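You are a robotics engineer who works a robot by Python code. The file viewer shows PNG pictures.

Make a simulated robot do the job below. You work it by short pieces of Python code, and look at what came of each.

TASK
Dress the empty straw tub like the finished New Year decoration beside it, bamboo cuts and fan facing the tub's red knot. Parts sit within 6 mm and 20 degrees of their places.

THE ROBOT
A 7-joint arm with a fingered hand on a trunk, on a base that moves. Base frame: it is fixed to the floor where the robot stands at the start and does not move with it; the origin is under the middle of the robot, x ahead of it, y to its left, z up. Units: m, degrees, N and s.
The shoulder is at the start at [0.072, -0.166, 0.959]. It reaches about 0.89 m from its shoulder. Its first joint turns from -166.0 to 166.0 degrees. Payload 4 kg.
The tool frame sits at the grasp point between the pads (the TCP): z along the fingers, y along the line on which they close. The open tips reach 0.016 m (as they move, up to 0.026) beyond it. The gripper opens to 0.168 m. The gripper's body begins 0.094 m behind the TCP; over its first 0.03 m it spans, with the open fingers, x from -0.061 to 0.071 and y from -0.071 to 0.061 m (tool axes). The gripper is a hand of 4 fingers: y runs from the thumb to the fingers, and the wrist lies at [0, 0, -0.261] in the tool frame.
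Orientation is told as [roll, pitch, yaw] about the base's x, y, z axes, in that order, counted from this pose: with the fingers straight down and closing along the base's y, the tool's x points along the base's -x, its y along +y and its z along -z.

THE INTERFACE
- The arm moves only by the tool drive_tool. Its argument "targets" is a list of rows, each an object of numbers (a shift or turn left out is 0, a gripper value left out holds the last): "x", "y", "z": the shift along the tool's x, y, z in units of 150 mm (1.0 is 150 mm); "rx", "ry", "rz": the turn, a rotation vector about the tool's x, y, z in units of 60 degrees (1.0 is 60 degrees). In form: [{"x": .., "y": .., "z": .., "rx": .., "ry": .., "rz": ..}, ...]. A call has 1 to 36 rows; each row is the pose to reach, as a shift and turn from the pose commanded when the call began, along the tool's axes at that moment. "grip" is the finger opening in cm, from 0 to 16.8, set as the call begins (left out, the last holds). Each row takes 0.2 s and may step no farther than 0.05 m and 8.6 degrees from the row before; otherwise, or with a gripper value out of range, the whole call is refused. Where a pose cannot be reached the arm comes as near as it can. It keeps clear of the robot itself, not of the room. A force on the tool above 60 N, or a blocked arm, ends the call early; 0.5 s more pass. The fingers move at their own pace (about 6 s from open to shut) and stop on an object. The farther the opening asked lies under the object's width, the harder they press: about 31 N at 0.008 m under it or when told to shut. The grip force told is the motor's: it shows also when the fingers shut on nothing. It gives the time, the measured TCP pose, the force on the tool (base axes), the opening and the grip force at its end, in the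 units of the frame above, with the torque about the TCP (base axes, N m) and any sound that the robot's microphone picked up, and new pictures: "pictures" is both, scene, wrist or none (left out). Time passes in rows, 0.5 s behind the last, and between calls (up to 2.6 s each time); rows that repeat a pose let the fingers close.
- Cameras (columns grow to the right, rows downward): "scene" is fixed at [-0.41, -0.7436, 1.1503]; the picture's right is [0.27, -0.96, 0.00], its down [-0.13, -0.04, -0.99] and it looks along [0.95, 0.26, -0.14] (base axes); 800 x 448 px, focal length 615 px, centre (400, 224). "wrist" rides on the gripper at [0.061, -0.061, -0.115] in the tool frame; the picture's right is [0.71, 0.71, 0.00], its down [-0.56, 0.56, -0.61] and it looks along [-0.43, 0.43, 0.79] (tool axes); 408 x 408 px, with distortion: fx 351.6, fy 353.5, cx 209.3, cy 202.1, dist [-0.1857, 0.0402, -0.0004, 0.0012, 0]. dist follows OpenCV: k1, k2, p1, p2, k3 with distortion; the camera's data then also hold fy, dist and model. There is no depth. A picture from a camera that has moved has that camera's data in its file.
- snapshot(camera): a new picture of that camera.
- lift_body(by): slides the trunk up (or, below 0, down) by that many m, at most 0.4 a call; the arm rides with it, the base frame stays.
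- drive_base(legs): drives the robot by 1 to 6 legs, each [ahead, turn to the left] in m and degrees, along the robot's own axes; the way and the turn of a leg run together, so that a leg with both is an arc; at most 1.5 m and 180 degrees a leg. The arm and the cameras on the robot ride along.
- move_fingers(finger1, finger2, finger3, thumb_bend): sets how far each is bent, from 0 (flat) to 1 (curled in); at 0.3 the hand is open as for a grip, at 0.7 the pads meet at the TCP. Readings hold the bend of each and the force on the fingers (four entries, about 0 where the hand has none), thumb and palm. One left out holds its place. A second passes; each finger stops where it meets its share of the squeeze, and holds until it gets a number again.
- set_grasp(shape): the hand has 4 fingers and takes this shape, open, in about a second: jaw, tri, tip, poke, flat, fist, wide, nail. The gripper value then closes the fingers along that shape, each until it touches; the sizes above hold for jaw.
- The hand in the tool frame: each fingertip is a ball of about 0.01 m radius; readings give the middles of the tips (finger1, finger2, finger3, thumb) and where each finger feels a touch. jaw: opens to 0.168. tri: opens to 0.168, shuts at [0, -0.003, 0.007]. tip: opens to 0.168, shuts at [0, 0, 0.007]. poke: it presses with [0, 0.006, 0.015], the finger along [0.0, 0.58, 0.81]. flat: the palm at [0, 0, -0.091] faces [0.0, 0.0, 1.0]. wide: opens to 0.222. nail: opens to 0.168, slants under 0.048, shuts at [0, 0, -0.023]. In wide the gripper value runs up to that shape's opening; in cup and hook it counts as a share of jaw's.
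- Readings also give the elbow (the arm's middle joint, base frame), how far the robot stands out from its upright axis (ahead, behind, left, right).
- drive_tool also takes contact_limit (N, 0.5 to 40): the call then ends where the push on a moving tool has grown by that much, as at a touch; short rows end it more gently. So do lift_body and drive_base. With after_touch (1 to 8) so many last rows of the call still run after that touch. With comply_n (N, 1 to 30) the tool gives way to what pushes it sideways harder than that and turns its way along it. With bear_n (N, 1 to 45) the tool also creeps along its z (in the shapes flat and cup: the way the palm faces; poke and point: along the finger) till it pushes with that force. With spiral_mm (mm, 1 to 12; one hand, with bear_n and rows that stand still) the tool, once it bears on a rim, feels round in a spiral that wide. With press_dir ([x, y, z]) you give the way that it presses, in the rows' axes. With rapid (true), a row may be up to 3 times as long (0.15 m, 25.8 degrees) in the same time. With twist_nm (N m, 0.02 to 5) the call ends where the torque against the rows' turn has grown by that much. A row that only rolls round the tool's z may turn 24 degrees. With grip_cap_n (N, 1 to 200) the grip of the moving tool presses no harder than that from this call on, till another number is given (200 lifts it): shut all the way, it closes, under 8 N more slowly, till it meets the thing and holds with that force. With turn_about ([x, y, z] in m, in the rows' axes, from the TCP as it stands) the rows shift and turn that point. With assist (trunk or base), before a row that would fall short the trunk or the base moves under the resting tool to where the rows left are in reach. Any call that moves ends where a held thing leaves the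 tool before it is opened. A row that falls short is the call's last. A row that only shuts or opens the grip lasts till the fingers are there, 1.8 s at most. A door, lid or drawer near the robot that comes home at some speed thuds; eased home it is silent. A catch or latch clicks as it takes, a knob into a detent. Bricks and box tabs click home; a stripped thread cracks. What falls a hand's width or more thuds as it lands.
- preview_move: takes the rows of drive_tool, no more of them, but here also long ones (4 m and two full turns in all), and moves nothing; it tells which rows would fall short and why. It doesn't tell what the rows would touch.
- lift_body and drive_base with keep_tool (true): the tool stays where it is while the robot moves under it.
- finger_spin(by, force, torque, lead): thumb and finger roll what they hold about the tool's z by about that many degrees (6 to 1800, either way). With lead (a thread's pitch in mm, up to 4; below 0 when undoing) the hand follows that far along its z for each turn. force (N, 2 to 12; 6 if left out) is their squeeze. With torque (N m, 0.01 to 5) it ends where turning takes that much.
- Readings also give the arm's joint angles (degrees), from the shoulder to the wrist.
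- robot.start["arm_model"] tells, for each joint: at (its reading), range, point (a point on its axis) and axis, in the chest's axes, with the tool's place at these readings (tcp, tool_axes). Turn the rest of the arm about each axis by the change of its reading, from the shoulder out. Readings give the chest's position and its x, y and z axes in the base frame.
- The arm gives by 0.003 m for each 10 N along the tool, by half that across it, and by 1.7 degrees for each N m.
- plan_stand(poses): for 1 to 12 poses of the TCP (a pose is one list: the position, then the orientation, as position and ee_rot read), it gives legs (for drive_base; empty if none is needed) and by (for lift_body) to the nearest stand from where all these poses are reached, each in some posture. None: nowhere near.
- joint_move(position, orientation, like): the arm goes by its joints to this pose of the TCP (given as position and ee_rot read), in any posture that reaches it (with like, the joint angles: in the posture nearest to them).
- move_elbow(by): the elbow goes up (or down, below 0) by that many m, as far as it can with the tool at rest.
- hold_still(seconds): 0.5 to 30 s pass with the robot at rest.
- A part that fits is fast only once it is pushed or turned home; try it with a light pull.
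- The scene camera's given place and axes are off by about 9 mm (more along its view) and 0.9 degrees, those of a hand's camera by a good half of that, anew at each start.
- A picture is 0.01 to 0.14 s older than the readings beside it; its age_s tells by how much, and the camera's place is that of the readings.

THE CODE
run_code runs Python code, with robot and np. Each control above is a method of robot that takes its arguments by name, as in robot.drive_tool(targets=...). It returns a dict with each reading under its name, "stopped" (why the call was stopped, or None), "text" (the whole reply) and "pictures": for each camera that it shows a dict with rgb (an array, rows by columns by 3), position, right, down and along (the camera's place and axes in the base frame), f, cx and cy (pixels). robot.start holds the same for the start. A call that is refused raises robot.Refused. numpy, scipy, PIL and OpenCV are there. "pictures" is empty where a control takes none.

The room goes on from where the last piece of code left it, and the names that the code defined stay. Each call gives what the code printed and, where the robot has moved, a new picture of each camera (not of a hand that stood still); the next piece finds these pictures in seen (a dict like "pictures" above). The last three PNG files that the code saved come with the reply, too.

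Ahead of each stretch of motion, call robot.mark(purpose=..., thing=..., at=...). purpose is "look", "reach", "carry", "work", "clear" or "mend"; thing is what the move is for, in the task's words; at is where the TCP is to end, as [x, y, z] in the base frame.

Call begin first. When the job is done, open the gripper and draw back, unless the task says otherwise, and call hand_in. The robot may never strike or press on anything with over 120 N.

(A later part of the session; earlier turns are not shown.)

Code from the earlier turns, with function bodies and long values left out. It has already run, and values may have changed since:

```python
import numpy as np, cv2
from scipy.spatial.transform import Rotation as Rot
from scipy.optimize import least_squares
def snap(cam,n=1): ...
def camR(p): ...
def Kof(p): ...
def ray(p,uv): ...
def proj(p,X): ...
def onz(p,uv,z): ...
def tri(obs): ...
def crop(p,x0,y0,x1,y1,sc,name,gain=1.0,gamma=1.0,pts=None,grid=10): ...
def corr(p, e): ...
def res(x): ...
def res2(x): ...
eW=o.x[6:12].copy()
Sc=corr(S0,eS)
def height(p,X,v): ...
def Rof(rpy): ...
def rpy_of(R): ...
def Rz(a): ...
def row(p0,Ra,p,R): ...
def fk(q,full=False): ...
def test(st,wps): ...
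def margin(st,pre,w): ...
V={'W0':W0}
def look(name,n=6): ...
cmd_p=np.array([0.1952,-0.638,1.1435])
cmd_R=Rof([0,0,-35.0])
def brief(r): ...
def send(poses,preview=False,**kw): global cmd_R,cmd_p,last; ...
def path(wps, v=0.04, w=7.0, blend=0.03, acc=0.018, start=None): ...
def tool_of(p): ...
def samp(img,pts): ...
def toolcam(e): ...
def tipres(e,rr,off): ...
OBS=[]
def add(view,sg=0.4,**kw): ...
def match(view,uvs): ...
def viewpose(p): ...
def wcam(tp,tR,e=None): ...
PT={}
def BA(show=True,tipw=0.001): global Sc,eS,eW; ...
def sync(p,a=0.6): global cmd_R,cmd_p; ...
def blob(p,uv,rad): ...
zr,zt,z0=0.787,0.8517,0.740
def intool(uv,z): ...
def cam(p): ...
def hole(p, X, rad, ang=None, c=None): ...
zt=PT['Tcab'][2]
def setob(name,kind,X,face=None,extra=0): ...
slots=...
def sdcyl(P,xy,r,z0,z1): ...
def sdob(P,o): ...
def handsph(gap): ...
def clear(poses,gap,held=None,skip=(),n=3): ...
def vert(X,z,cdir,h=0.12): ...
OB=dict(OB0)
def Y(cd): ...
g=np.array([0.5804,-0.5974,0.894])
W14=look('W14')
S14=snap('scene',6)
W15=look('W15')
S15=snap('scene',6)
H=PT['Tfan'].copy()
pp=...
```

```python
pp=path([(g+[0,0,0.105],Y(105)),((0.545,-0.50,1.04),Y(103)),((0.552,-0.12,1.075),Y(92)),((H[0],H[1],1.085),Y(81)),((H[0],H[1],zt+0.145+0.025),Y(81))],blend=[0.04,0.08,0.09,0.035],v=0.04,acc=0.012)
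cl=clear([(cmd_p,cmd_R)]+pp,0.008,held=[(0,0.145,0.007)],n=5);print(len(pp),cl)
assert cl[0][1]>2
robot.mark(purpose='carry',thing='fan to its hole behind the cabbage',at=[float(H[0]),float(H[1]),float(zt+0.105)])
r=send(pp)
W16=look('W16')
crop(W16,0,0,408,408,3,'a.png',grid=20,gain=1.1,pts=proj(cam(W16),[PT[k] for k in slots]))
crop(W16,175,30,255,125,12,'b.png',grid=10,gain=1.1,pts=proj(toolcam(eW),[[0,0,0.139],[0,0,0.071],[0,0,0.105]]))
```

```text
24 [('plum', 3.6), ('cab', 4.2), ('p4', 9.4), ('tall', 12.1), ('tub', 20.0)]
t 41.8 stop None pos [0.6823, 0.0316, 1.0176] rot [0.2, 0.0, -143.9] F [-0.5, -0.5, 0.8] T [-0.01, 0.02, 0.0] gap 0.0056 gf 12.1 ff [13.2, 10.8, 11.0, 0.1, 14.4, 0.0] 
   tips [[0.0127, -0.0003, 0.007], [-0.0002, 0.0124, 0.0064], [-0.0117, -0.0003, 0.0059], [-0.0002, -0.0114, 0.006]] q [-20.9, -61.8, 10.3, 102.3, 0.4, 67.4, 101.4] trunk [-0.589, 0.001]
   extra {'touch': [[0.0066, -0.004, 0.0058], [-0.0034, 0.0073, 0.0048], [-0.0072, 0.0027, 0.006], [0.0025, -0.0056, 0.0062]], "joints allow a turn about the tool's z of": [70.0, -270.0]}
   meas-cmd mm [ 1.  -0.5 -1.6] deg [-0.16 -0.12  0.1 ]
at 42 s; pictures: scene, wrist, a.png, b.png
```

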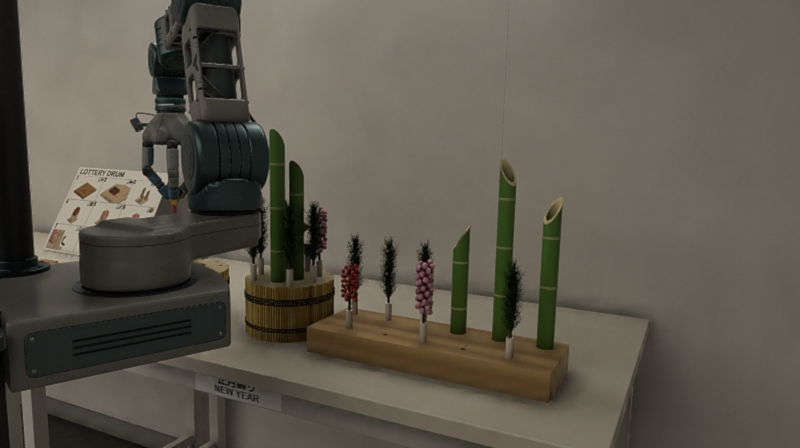

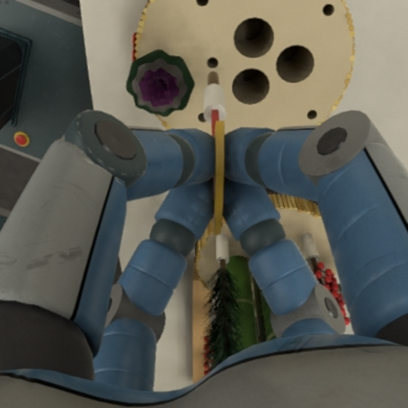

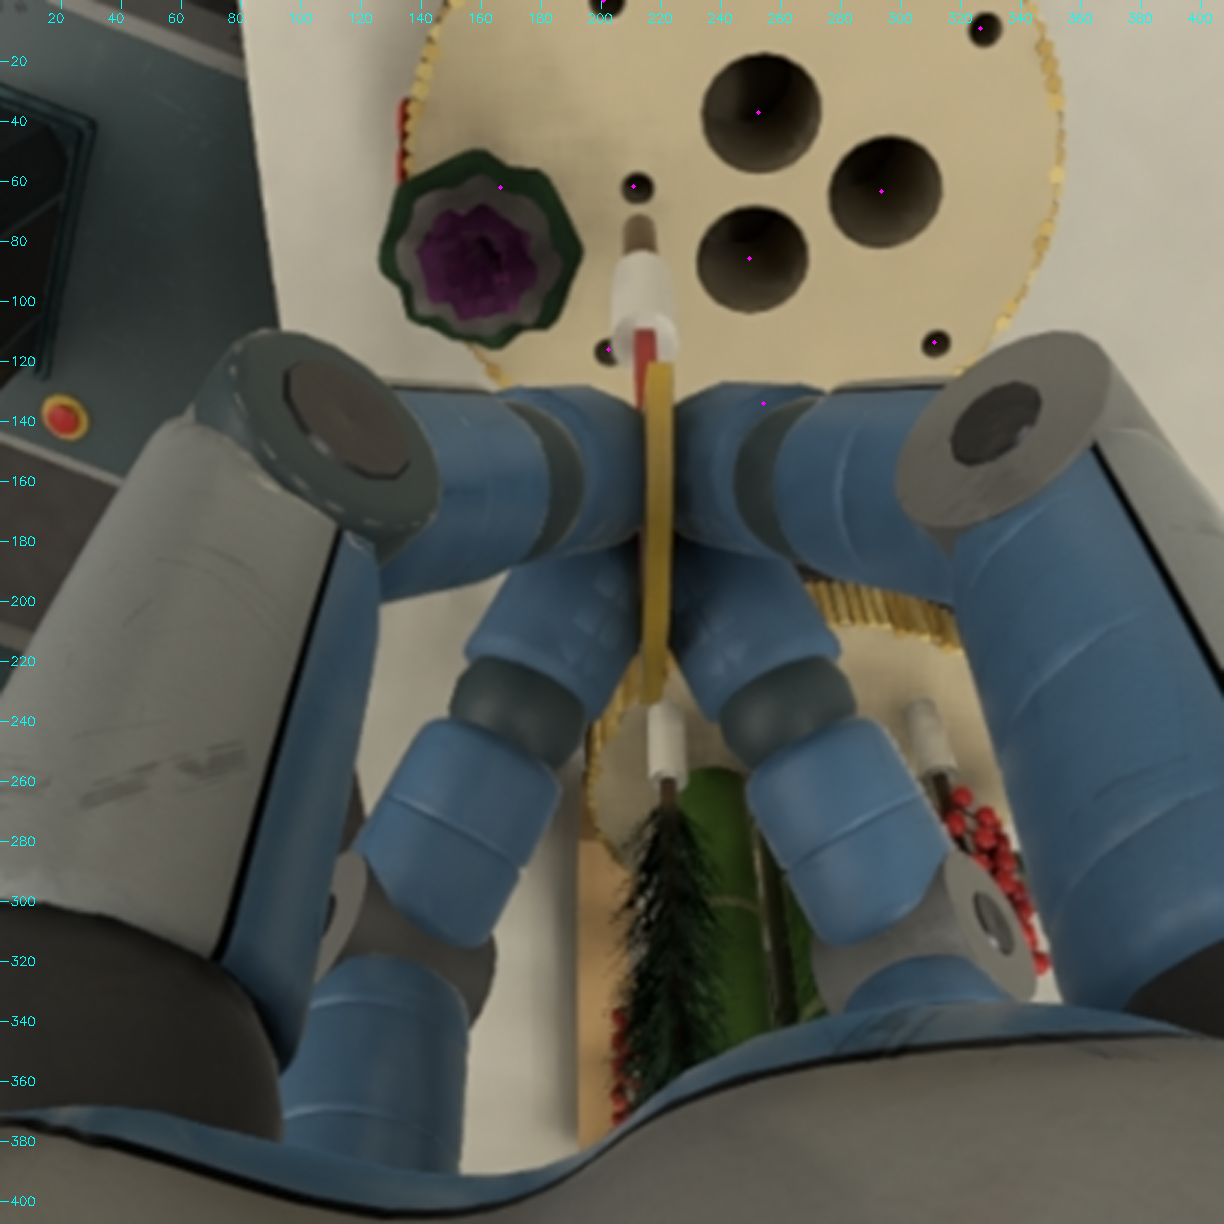

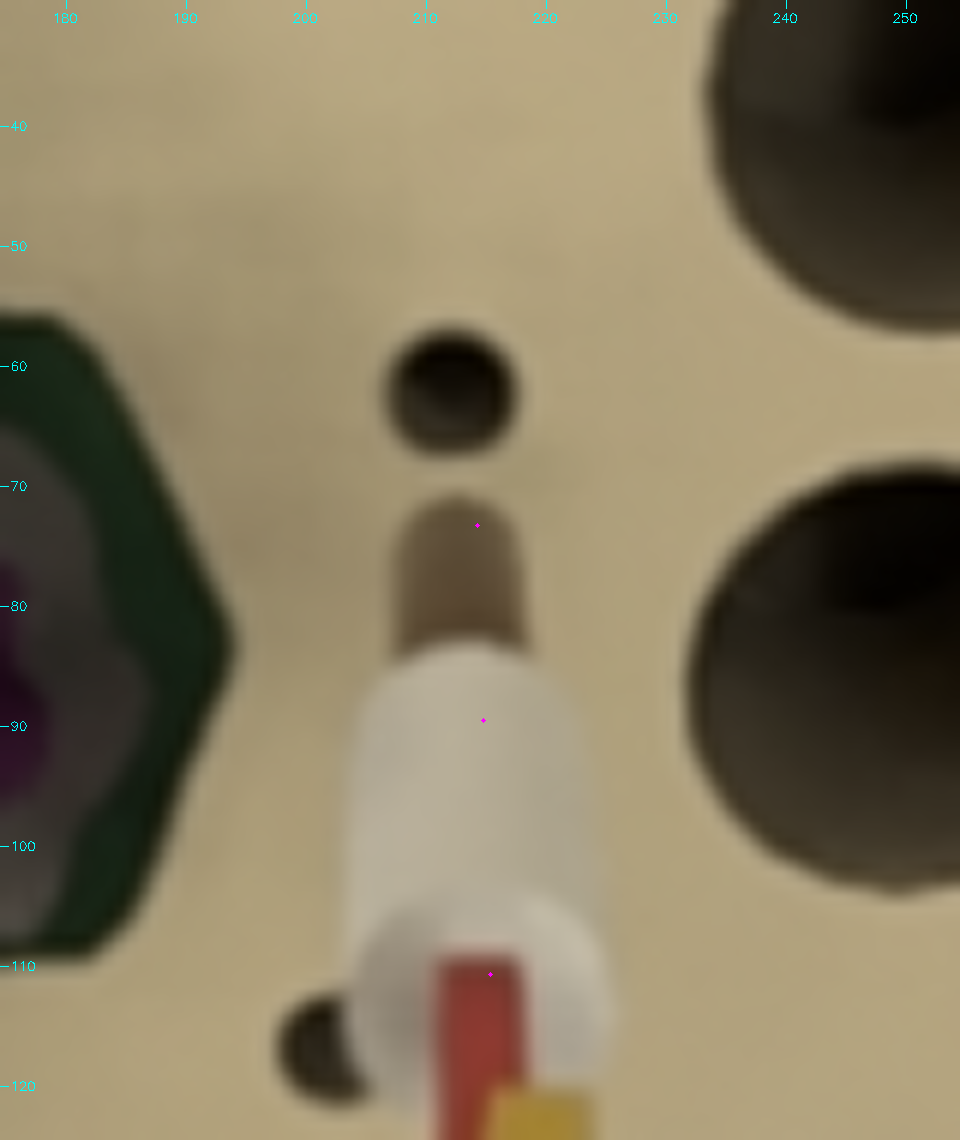

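```python
def addholes(name,keys):
    for k in keys:
        X,rad,u,e=hole(V[name],PT[k],0.0154 if 'B' in k else 0.0043)
        print(k,((X-PT[k])*1e3).round(1),round(rad*1e3,2),round(e*1e3,2))
        if e<0.00015: add(name,0.2,**{k:u})
def locate(name):
    # tool pose from the known points seen in this view, with the reading as a prior
    p=V[name];tp,tR=viewpose(p);ob=[o for o in OBS if o[0]==name]
    X=np.array([PT[o[1]] for o in ob]);uv=np.array([o[2] for o in ob]);sg=np.array([o[3] for o in ob])
    f=lambda d:np.r_[((proj(wcam(tp+d[3:],Rot.from_rotvec(d[:3]).as_matrix()@tR),X)-uv)/sg[:,None]).ravel(),d[:3]/0.0012,d[3:]/0.0008]
    d=least_squares(f,np.zeros(6),x_scale=0.001).x
    return tp+d[3:],Rot.from_rotvec(d[:3]).as_matrix()@tR
addholes('W16',['Tfan','TB1','TB2','TB3','Th3','Tg3'])
BA(show=False)
tp,tR=locate('W16');sh=intool((212.7,76.0),0.139);print(tp,cmd_p,sh,intool((214.6,113),0.071))
d=PT['Tfan']-(tp+tR@sh);print(d)
assert np.linalg.norm(d[:2])<0.004
t=cmd_p+[d[0],d[1],0];zend=zt+0.105-0.0015
r=send([(np.r_[t[:2],z],Y(81)) for z in np.linspace(t[2],zend,15)[1:]],contact_limit=5)
W17=look('W17')
crop(W17,100,0,360,250,5,'a.png',grid=20,gain=1.1)
```

```text
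Tfan [ 1.  -0.8  0. ] 4.25 0.03
TB1 [ 0.8 -0.7  0. ] 15.5 0.06
TB2 [ 1.  -0.7  0. ] 15.51 0.06
TB3 [ 0.9 -0.7  0. ] 15.54 0.06
Th3 [ 0.7 -0.5  0. ] 4.21 0.03
Tg3 [ 1.4 -0.6  0. ] 4.27 0.03
cost 61.341055012715245 n 560 eS [-0.6   0.37 -1.34] [ 4.1  0.7 -7.5] eW [-0.09 -0.14 -0.14] [-2.9  4.2  4. ] [ 0.00999405 -0.00053706]
W0 rms 0.36 worst knot [0.8 0.7] [ 0.02 -0.06 -0.05] [ 0.4 -0.4 -0.1]
W1 rms 0.19 worst rKR [-0.3  0.5] [-0.01  0.05  0.06] [-0.3  0.4  0.4]
W10 rms 0.11 worst Tcab [-0.1  0.2] [-0.01  0.01  0.02] [ 0.2 -0.4 -0. ]
W11 rms 0.06 worst Tg2 [-0.1  0.1] [ 0.01 -0.   -0.02] [-0.  -0.2 -0.1]
W12 rms 0.05 worst Tg3 [0.  0.1] [ 0.   -0.   -0.01] [-0.2 -0.1  0. ]
W13 rms 0.3 worst fanR [-0.2 -0.8] [ 0.02 -0.   -0.01] [ 0.1  1.1 -0.6]
W14 rms 0.2 worst fanR [0.2 0.4] [ 0.01 -0.01  0.01] [0.6 0.5 0.4]
W16 rms 0.04 worst Tg3 [-0.1  0. ] [0.01 0.02 0.01] [-0.4  0.3 -0.2]
W2 rms 0.18 worst cabC [-0.1 -0.4] [ 0.05  0.06 -0.  ] [-0.8  0.  -0.5]
W3 rms 0.19 worst cabC [-0.1 -0.5] [-0.01  0.   -0.01] [-0.2 -0.2  0.1]
W4 rms 0.46 worst cabC [0.3 0.9] [ 0.  0. -0.] [-0.1 -0.5 -0.1]
W7 rms 0.05 worst cab_h [-0.1  0. ] [-0.01 -0.01 -0.  ] [ 0.2 -0.4  0.1]
W8 rms 0.52 worst rTL [-0.7  0.4] [-0.03 -0.04  0.01] [ 0.4 -0.3  0.2]
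W9 rms 0.16 worst knot [-0.3  0.3] [ 0.02 -0.02 -0.  ] [0.1 0.6 0.5]
S rms 0.2 worst rKR [-0.3  0.9]
[0.68302402 0.03258636 1.01856406] [0.68134521 0.032093   1.01921131] [-0.00224263  0.00048051  0.139     ] [-0.00127475  0.00059879  0.071     ]
[-5.85371249e-05  1.32230652e-03 -3.04296111e-02]
t 45.3 stop stopped in row 14: the force on the tool changed by as much as was asked; the commanded pose now lies on the row's line, as far along as the tool got pos [0.6809, 0.0338, 0.956] rot [0.2, 0.1, -143.9] F [0.5, -1.3, 2.8] T [-0.05, 0.02, -0.03] gap 0.0057 gf 11.7 ff [14.5, 11.0, 11.6, 0.1, 15.0, 0.0] 
   tips [[0.0121, -0.0006, 0.0062], [-0.0002, 0.0124, 0.0064], [-0.0117, -0.0003, 0.0059], [-0.0002, -0.0114, 0.006]] q [-20.2, -63.1, 15.8, 108.5, 0.3, 55.7, 102.0] trunk [-0.588, 0.002]
   extra {'touch': [[0.007, -0.0042, 0.0057], [-0.004, 0.0071, 0.0065], [-0.0069, 0.0032, 0.0059], [0.004, -0.006, 0.0059]], "joints allow a turn about the tool's z of": [70.0, -270.0], 'stopped in row 14': "the force on the tool changed by as much as was asked; the commanded pose now lies on the row's line, as far along as the tool got"}
   meas-cmd mm [-0.4  0.4  3.3] deg [-0.1 -0.2  0.1]
at 45 s; pictures: scene, wrist, a.png
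```

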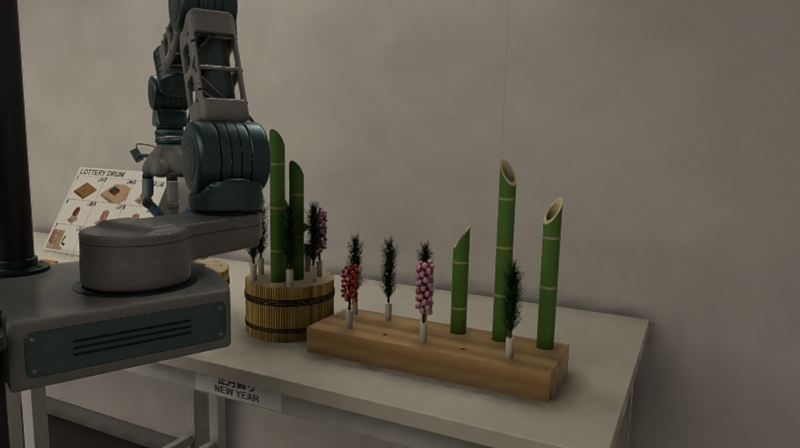

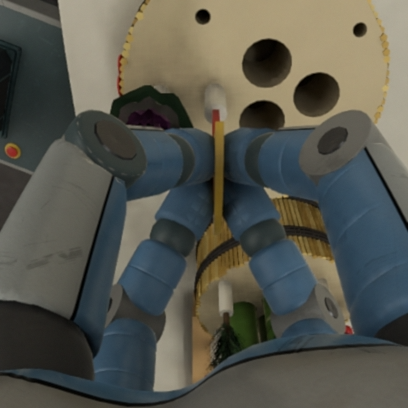

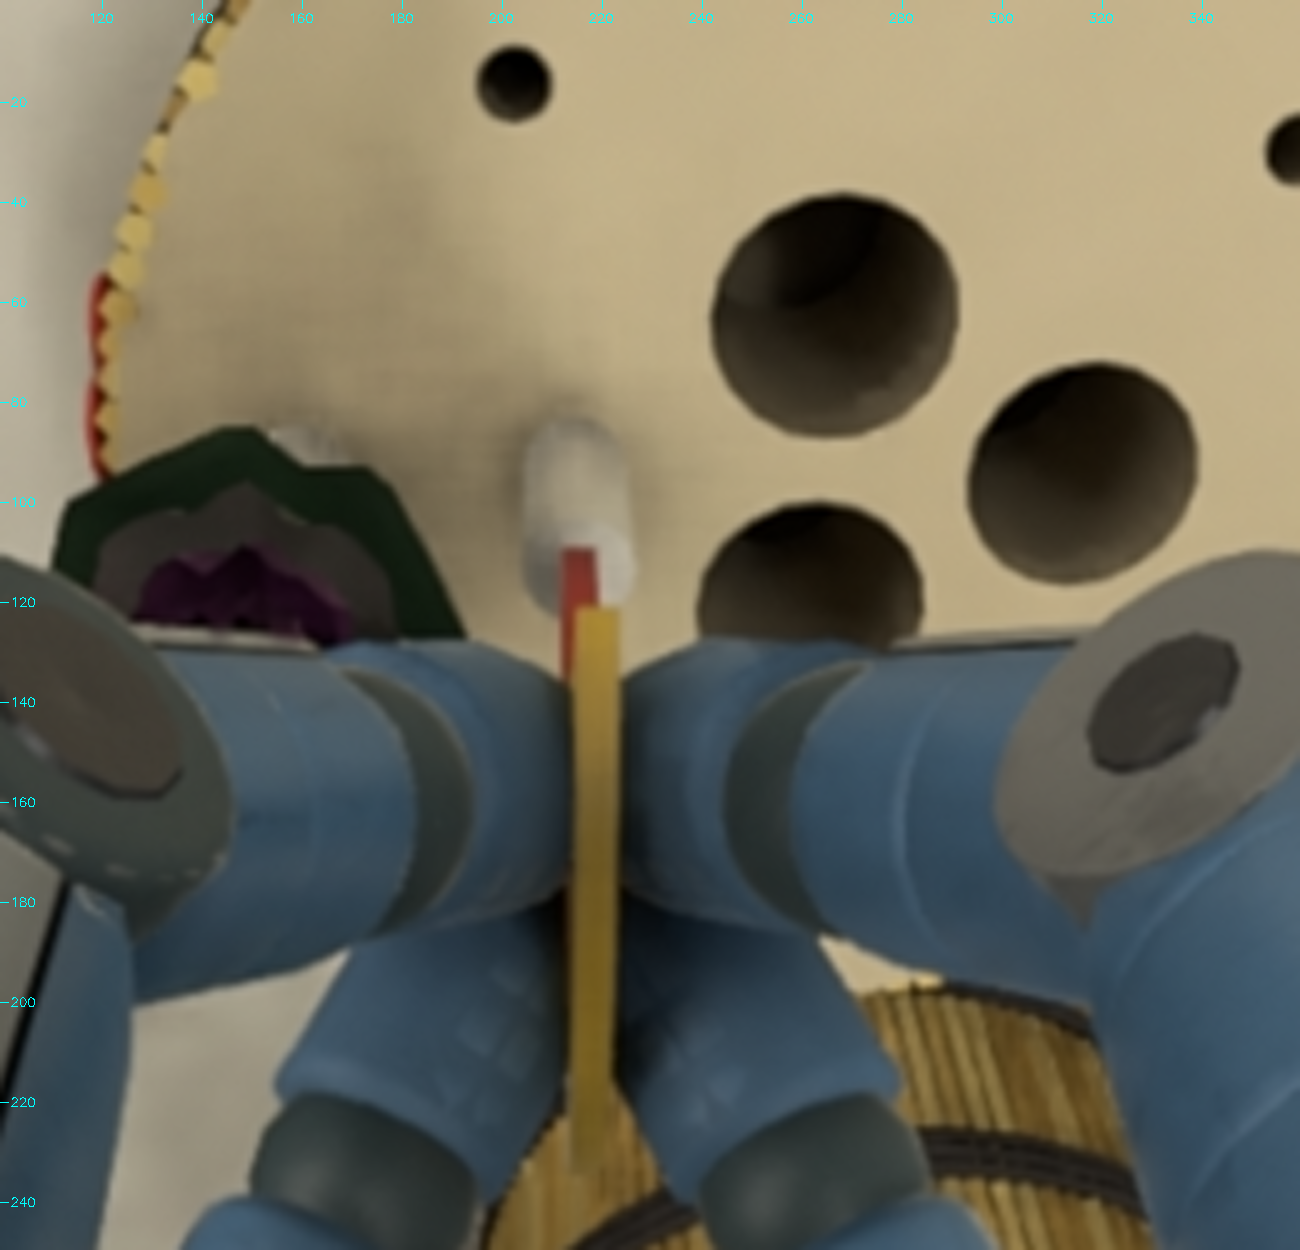

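```python
addholes('W17',['Tg1','TB2','TB3','Tg3'])
tp,tR=locate('W17');print(tp,cmd_p)
cmd_p[2]=tp[2]-0.0003
setob('fan','fan',PT['Tfan'],171)
p0=cmd_p.copy()
B=PT['berry_b']
pp=path([(p0+[0,0,0.085],Y(81)),((0.555,-0.11,1.04),Y(95)),((0.552,-0.29,1.02),Y(110)),((B[0],B[1],0.97),Y(120))],blend=[0.045,0.09,0.07],v=0.045,acc=0.014)
cl=clear(pp[3:],0.05,n=5);print(len(pp),cl,clear([(cmd_p,cmd_R)]+pp[:4],0.028))
assert cl[0][1]>6
robot.mark(purpose='clear',thing='fan',at=[float(v) for v in p0+[0,0,0.08]])
r=send([(p0,Y(81))],grip=2.8)
robot.mark(purpose='reach',thing='red berry sprig',at=[float(B[0]),float(B[1]),zr+0.1])
r=send(pp,grip=5.0)
W18=look('W18');S18=snap('scene',6)
crop(W18,60,0,380,260,4,'a.png',grid=20,gain=1.2,pts=proj(cam(W18),[PT['berry_b']+[0,0,z] for z in(0,0.034,0.08,0.12)]+[PT['cab_h'],PT['p2_b'],PT['p3_b']]))
crop(S18,300,160,420,350,6,'b.png',gain=1.6,gamma=0.8,pts=proj(Sc,[PT['berry_b']+[0,0,z] for z in(0,0.034,0.08,0.12)]))
```

```text
Tg1 [0.1 1.  0. ] 4.36 0.03
TB2 [0.5 0.8 0. ] 15.62 0.06
TB3 [0.3 0.8 0. ] 15.67 0.06
Tg3 [0.7 0.9 0. ] 4.39 0.03
[0.68163835 0.03467106 0.95499647] [0.68128667 0.03341531 0.95271131]
16 [('MTg3', 27.1), ('p2', 36.7), ('MTg2', 36.8), ('MTB2', 37.0), ('p1', 37.9)] [('fan', 1.7), ('cab', 26.7), ('tub', 85.7)]
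t 46.5 stop None pos [0.681, 0.0338, 0.9557] rot [0.2, 0.1, -143.9] F [0.8, 0.1, -0.1] T [-0.01, 0.03, -0.01] gap 0.0293 gf 0.0 ff [0.0, 0.0, 0.0, 0.0, 0.1, 0.1] 
   tips [[0.024, -0.0003, 0.0072], [-0.0001, 0.0241, 0.0059], [-0.0243, -0.0003, 0.0062], [0.0, -0.0233, 0.0075]] q [-20.2, -63.1, 15.8, 108.5, 0.3, 55.6, 102.0] trunk [-0.588, 0.002]
   extra {'mean force': [0.06, 0.0, 0.88], "joints allow a turn about the tool's z of": [70.0, -270.0]}
   meas-cmd mm [-0.3  0.4  1. ] deg [-0.1 -0.2  0.1]
t 50.2 stop None pos [0.6225, -0.379, 0.9705] rot [0.1, 0.1, -105.2] F [-0.2, -0.1, 0.3] T [0.03, 0.0, -0.01] gap 0.0507 gf 0.0 ff [0.1, 0.0, 0.1, 0.1, 0.0, 0.0] 
   tips [[0.0347, 0.0, 0.0076], [-0.0001, 0.0351, 0.0051], [-0.0338, 0.0005, 0.0058], [0.0004, -0.0349, 0.0074]] q [27.9, -55.0, -4.3, 129.8, -0.2, 54.5, 7.5] trunk [-0.588, 0.002]
   extra {"joints allow a turn about the tool's z of": [180.0, -180.0]}
   meas-cmd mm [-0.1 -2.4  0.5] deg [ 0.07 -0.12 -0.2 ]
at 50 s; pictures: scene, wrist, a.png, b.png
```

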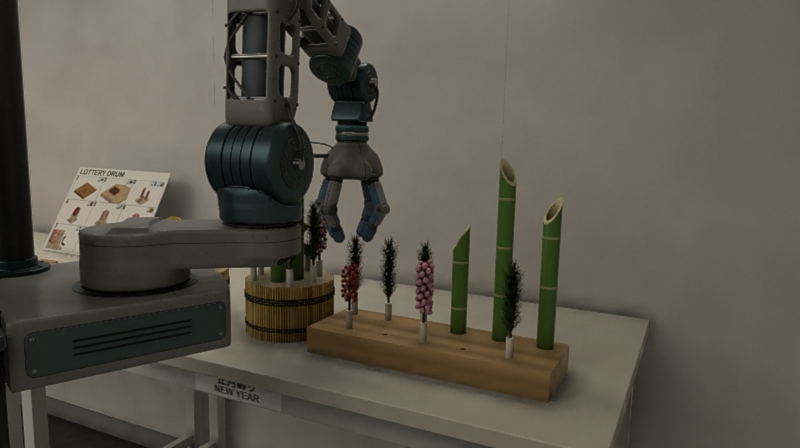

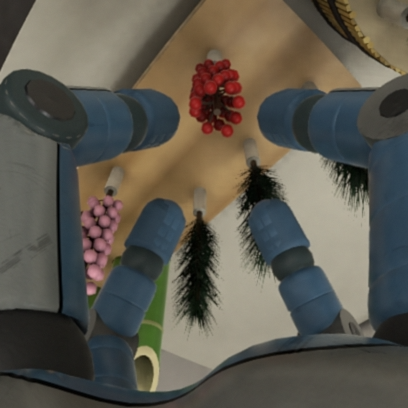

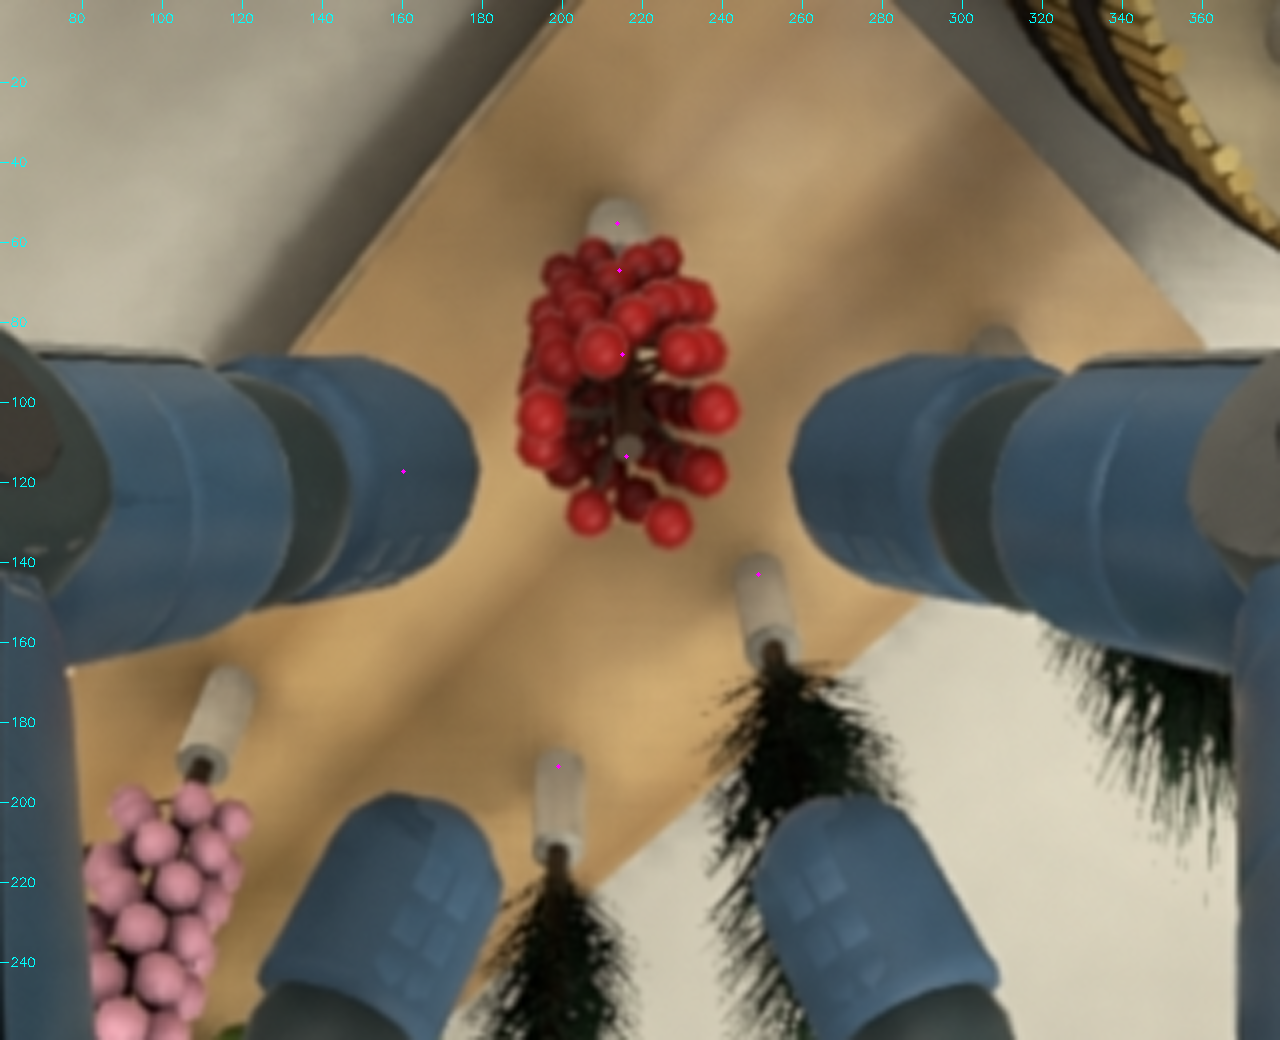

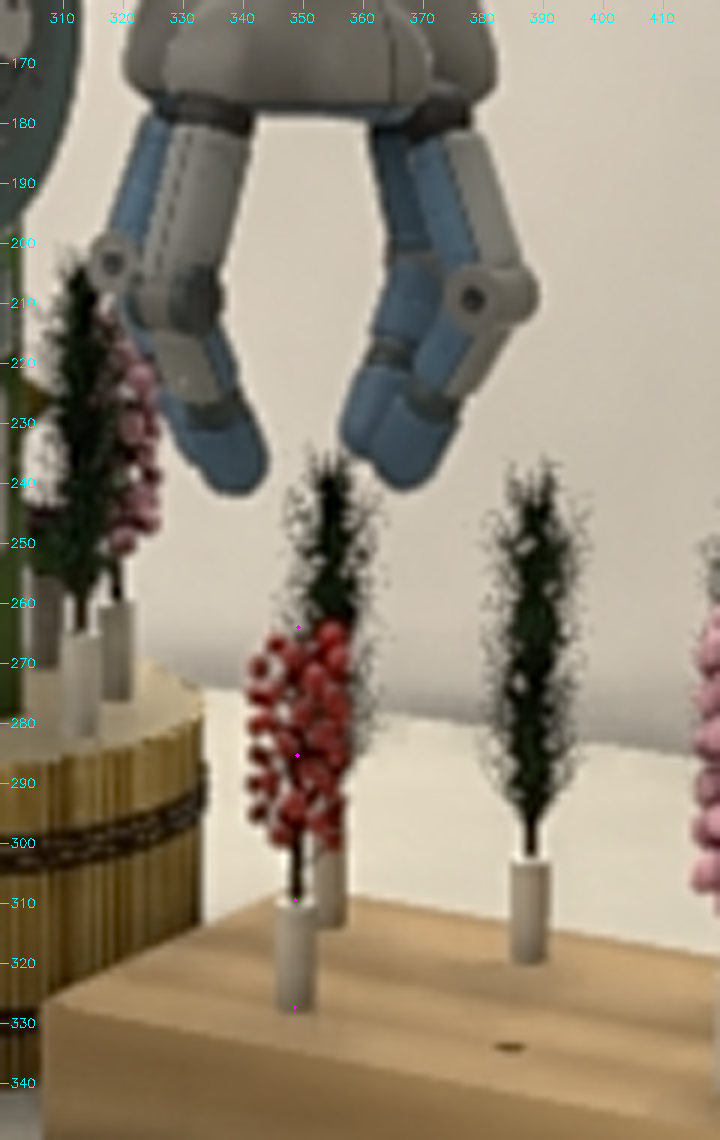

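```python
add('W18',0.4,berry_b=(213.8,56.3),p2_b=(249.8,142.6),p2_t=(252.7,162),p3_b=(199.4,191.3),p3_t=(198.6,212.6),plum_b=(117.3,170.7),plum_t=(109.9,190.7))
tp,tR=locate('W18');print(tp,cmd_p,viewpose(W18)[0])
off=(tp-cmd_p)*0.7
g=np.r_[B[:2]-off[:2],zr+0.101]
r=send(path([(g,Y(120))],v=0.024,acc=0.01))
W19=look('W19')
crop(W19,130,50,300,260,5,'a.png',grid=20,gain=1.3,pts=proj(toolcam(eW),[[0,0,-0.017],[0,0,0.067],[0,0,0.101]]))
r=send([(g,Y(120))]*2,grip=1.6,grip_cap_n=10)
W20=look('W20');S20=snap('scene',6)
crop(W20,130,50,300,260,5,'b.png',grid=20,gain=1.3,pts=proj(toolcam(eW),[[0,0,-0.017],[0,0,0.067],[0,0,0.101]]))
crop(S20,300,200,420,350,7,'c.png',gain=1.6,gamma=0.8,pts=proj(Sc,[PT['berry_b']+[0,0,z] for z in(0,0.034,0.08,0.12)]))
```

```text
[ 0.6225435  -0.3780364   0.97129819] [ 0.62260187 -0.37660583  0.97      ] [ 0.62303387 -0.37823152  0.97110636]
t 51.8 stop None pos [0.6225, -0.3768, 0.8876] rot [0.2, 0.1, -105.2] F [0.7, -0.1, 0.3] T [-0.03, 0.0, 0.02] gap 0.0507 gf 0.1 ff [0.0, 0.0, 0.0, 0.0, 0.0, 0.0] 
   tips [[0.0347, 0.0, 0.0076], [-0.0001, 0.0351, 0.0051], [-0.0338, 0.0005, 0.0058], [0.0004, -0.0349, 0.0074]] q [27.0, -54.1, 7.8, 136.3, -0.1, 35.8, 7.4] trunk [-0.588, 0.002]
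   extra {"joints allow a turn about the tool's z of": [180.0, -180.0]}
   meas-cmd mm [-0.1 -1.2 -0.4] deg [ 0.04 -0.22 -0.2 ]
t 53.0 stop None pos [0.6224, -0.3769, 0.8877] rot [0.2, 0.1, -105.2] F [0.3, 0.1, -0.3] T [0.0, 0.02, -0.01] gap 0.0277 gf 9.7 ff [8.8, 7.9, 8.1, 0.0, 8.3, 0.0] 
   tips [[0.0219, -0.0003, 0.0071], [-0.001, 0.0243, 0.0061], [-0.023, -0.0001, 0.0069], [0.0003, -0.0217, 0.0061]] q [27.0, -54.1, 7.7, 136.3, -0.1, 35.8, 7.4] trunk [-0.588, 0.002]
   extra {'mean force': [0.17, -0.07, 0.28], 'touch': [[0.0153, -0.0007, 0.0068], [0.0015, 0.0167, 0.006], [-0.0173, -0.0001, 0.0052], [-0.0017, -0.0153, 0.0056]], "joints allow a turn about the tool's z of": [180.0, -180.0]}
   meas-cmd mm [-0.2 -1.3 -0.3] deg [ 0.04 -0.22 -0.2 ]
at 53 s; pictures: scene, wrist, a.png, b.png, c.png
```

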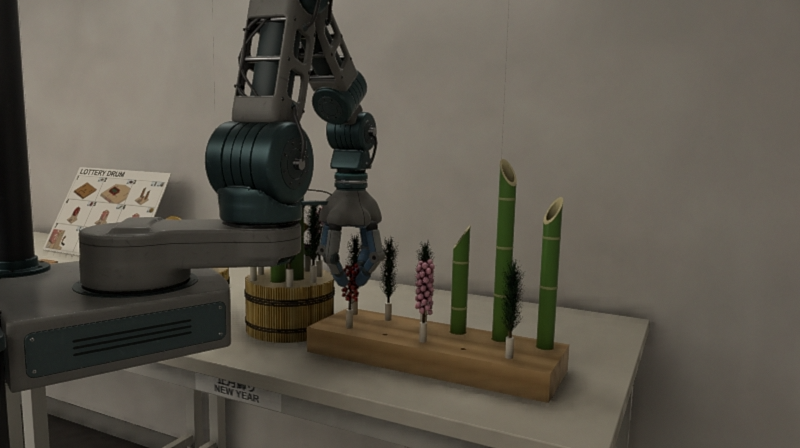

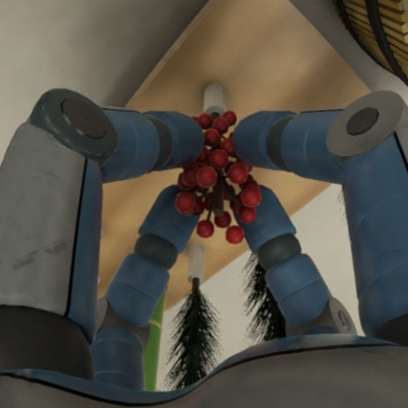

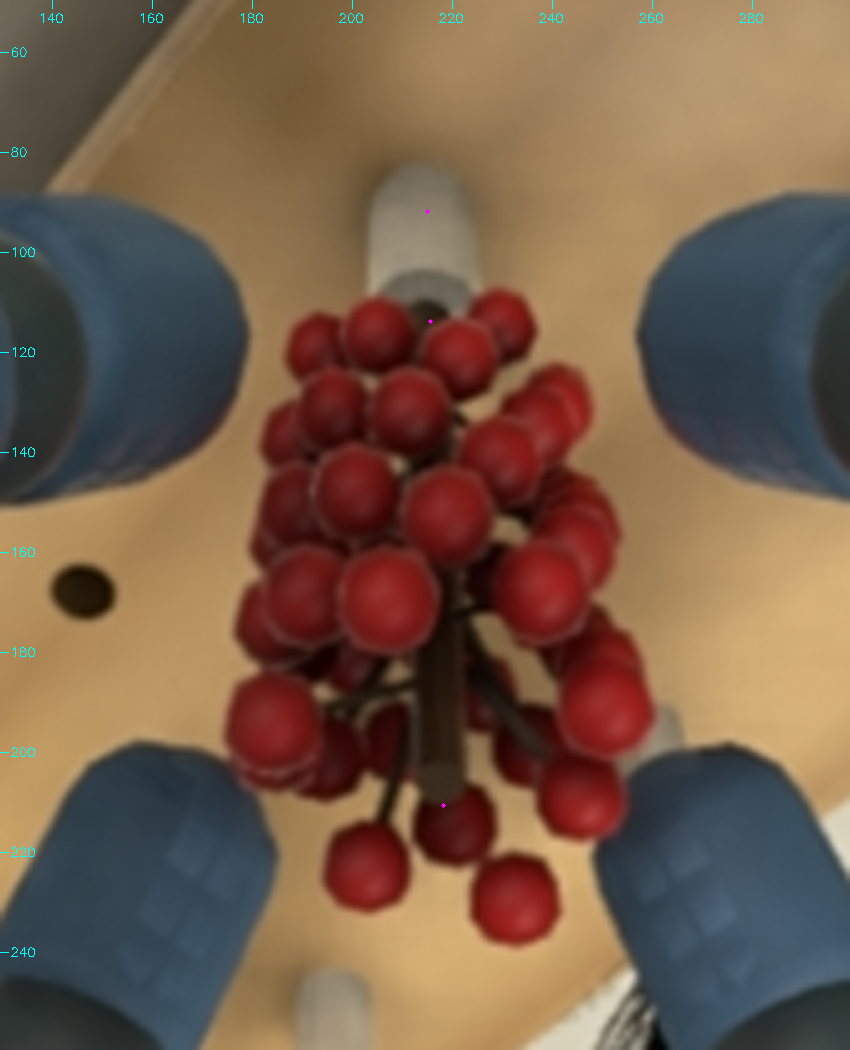

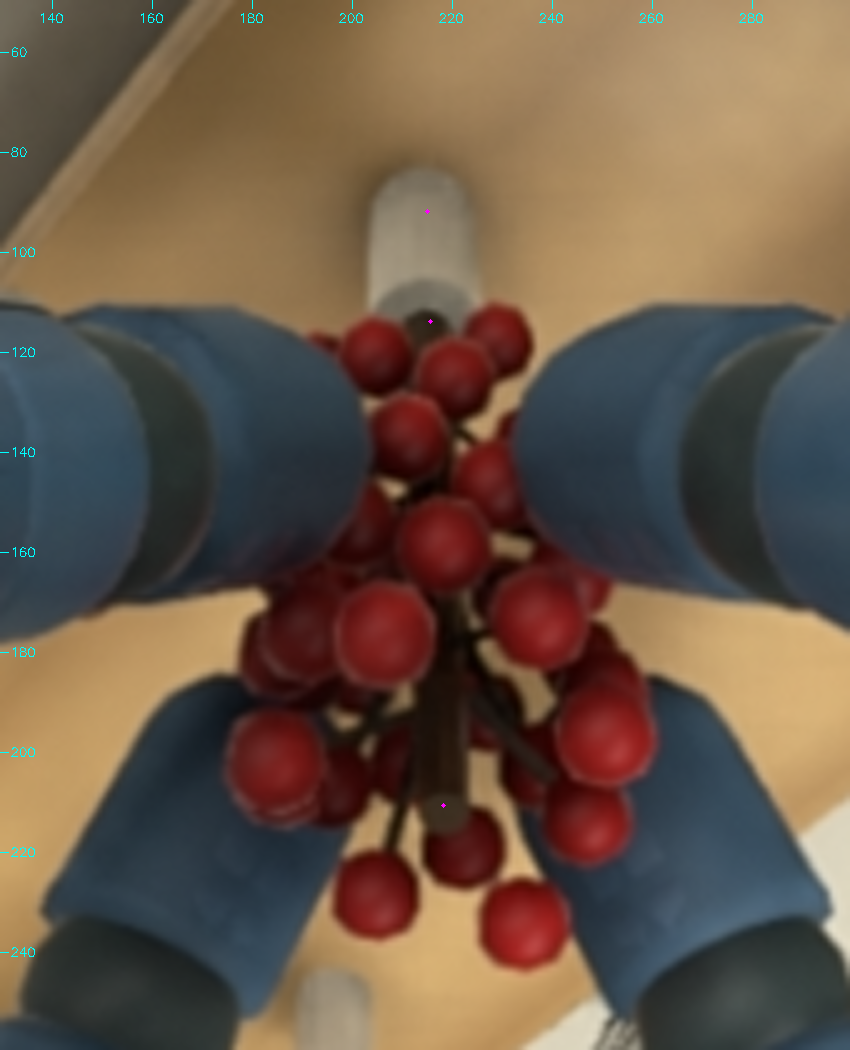

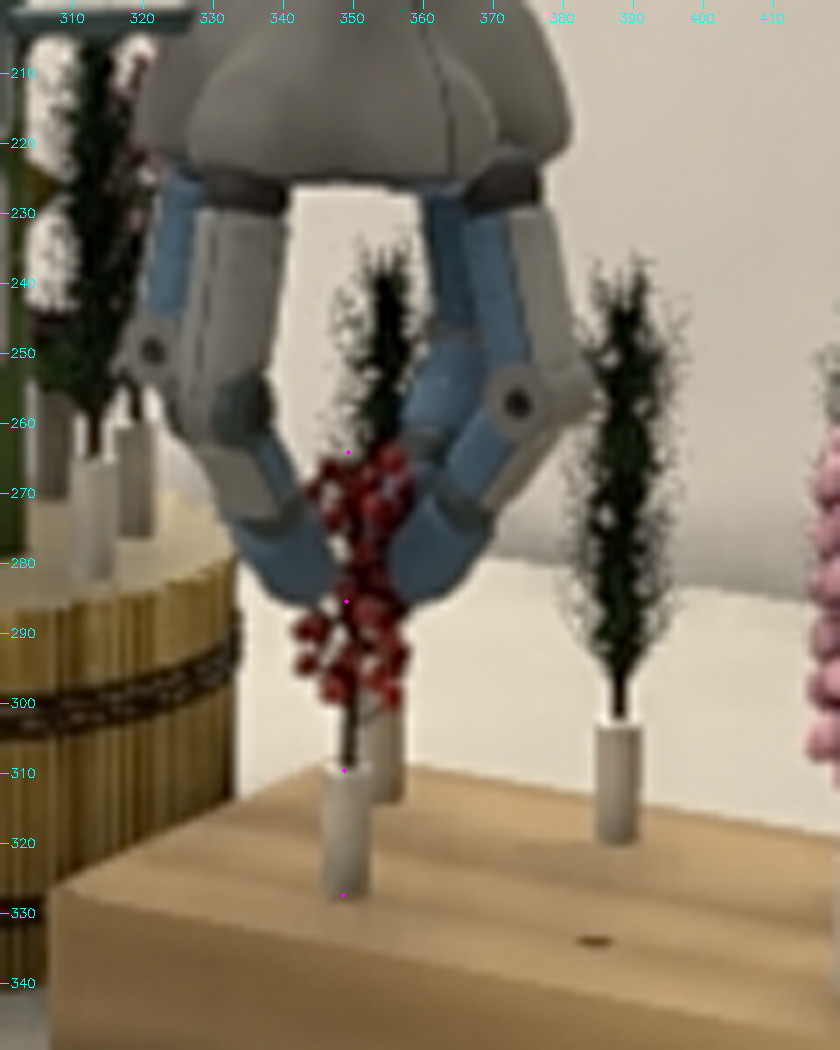

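```python
X,rad,u,e=hole(W19,PT['cab_h'],0.0048);add('W19',0.25,cab_h=u);add('W19',0.4,berry_b=(213.8,92.3))
OB.pop('berry')
def heldm(L,r): return [(0,L-0.05-r*0.5,r),(0,L+0.035,0.007)]
L=0.100;H=PT['Th1'].copy();cd=153
pp=path([(g+[0,0,0.10],Y(120)),((0.552,-0.30,1.03),Y(128)),((0.556,-0.11,1.06),Y(142)),((H[0],H[1],1.06),Y(cd)),((H[0],H[1],zt+L+0.04+0.025),Y(cd))],blend=[0.04,0.07,0.08,0.035],v=0.04,acc=0.012)
cl=clear([(cmd_p,cmd_R)]+pp,0.028,held=heldm(L,0.016),n=5);print(len(pp),cl,np.array([p for p,R in pp[:4]]))
assert cl[0][1]>2
robot.mark(purpose='carry',thing='red berry sprig to its hole in the tub',at=[float(H[0]),float(H[1]),float(zt+L)])
r=send(pp)
W21=look('W21')
def hoverpics(p,L):
    crop(p,0,0,408,408,3,'a.png',grid=20,gain=1.1,pts=proj(cam(p),[PT[k] for k in slots]))
    v=int(proj(toolcam(eW),[0,0,L+0.034])[1])
    crop(p,180,max(v-35,0),250,v+40,14,'b.png',grid=10,gain=1.1,pts=proj(toolcam(eW),[[0,0,L+0.034],[0,0,L],[0,0,L-0.034]]))
hoverpics(W21,L)
```

```text
18 [('fan', 6.1), ('p2', 15.7), ('p1', 18.2), ('tub', 25.0), ('cab', 25.2)] [[ 0.62264272 -0.37560442  0.89589214]
 [ 0.62264272 -0.37560442  0.91505876]
 [ 0.62264272 -0.37560442  0.94549986]
 [ 0.61643237 -0.36895788  0.98134425]]
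t 57.1 stop None pos [0.666, -0.0154, 1.0146] rot [0.0, 0.2, -72.1] F [0.2, -0.7, 0.2] T [0.03, 0.02, 0.04] gap 0.0277 gf 9.8 ff [8.6, 7.8, 8.1, 0.1, 8.4, 0.0] 
   tips [[0.0219, -0.0003, 0.0071], [-0.001, 0.0243, 0.0061], [-0.023, -0.0001, 0.0069], [0.0003, -0.0217, 0.0061]] q [-12.3, -68.4, 5.9, 108.7, -0.3, 65.3, 28.2] trunk [-0.588, 0.002]
   extra {'touch': [[0.0147, -0.0003, 0.0071], [0.001, 0.0173, 0.0054], [-0.0175, 0.001, 0.0066], [-0.0014, -0.0145, 0.0058]], "joints allow a turn about the tool's z of": [150.0, -200.0]}
   meas-cmd mm [-1.1 -1.2  0.4] deg [ 0.19  0.06 -0.1 ]
at 57 s; pictures: scene, wrist, a.png, b.png
```

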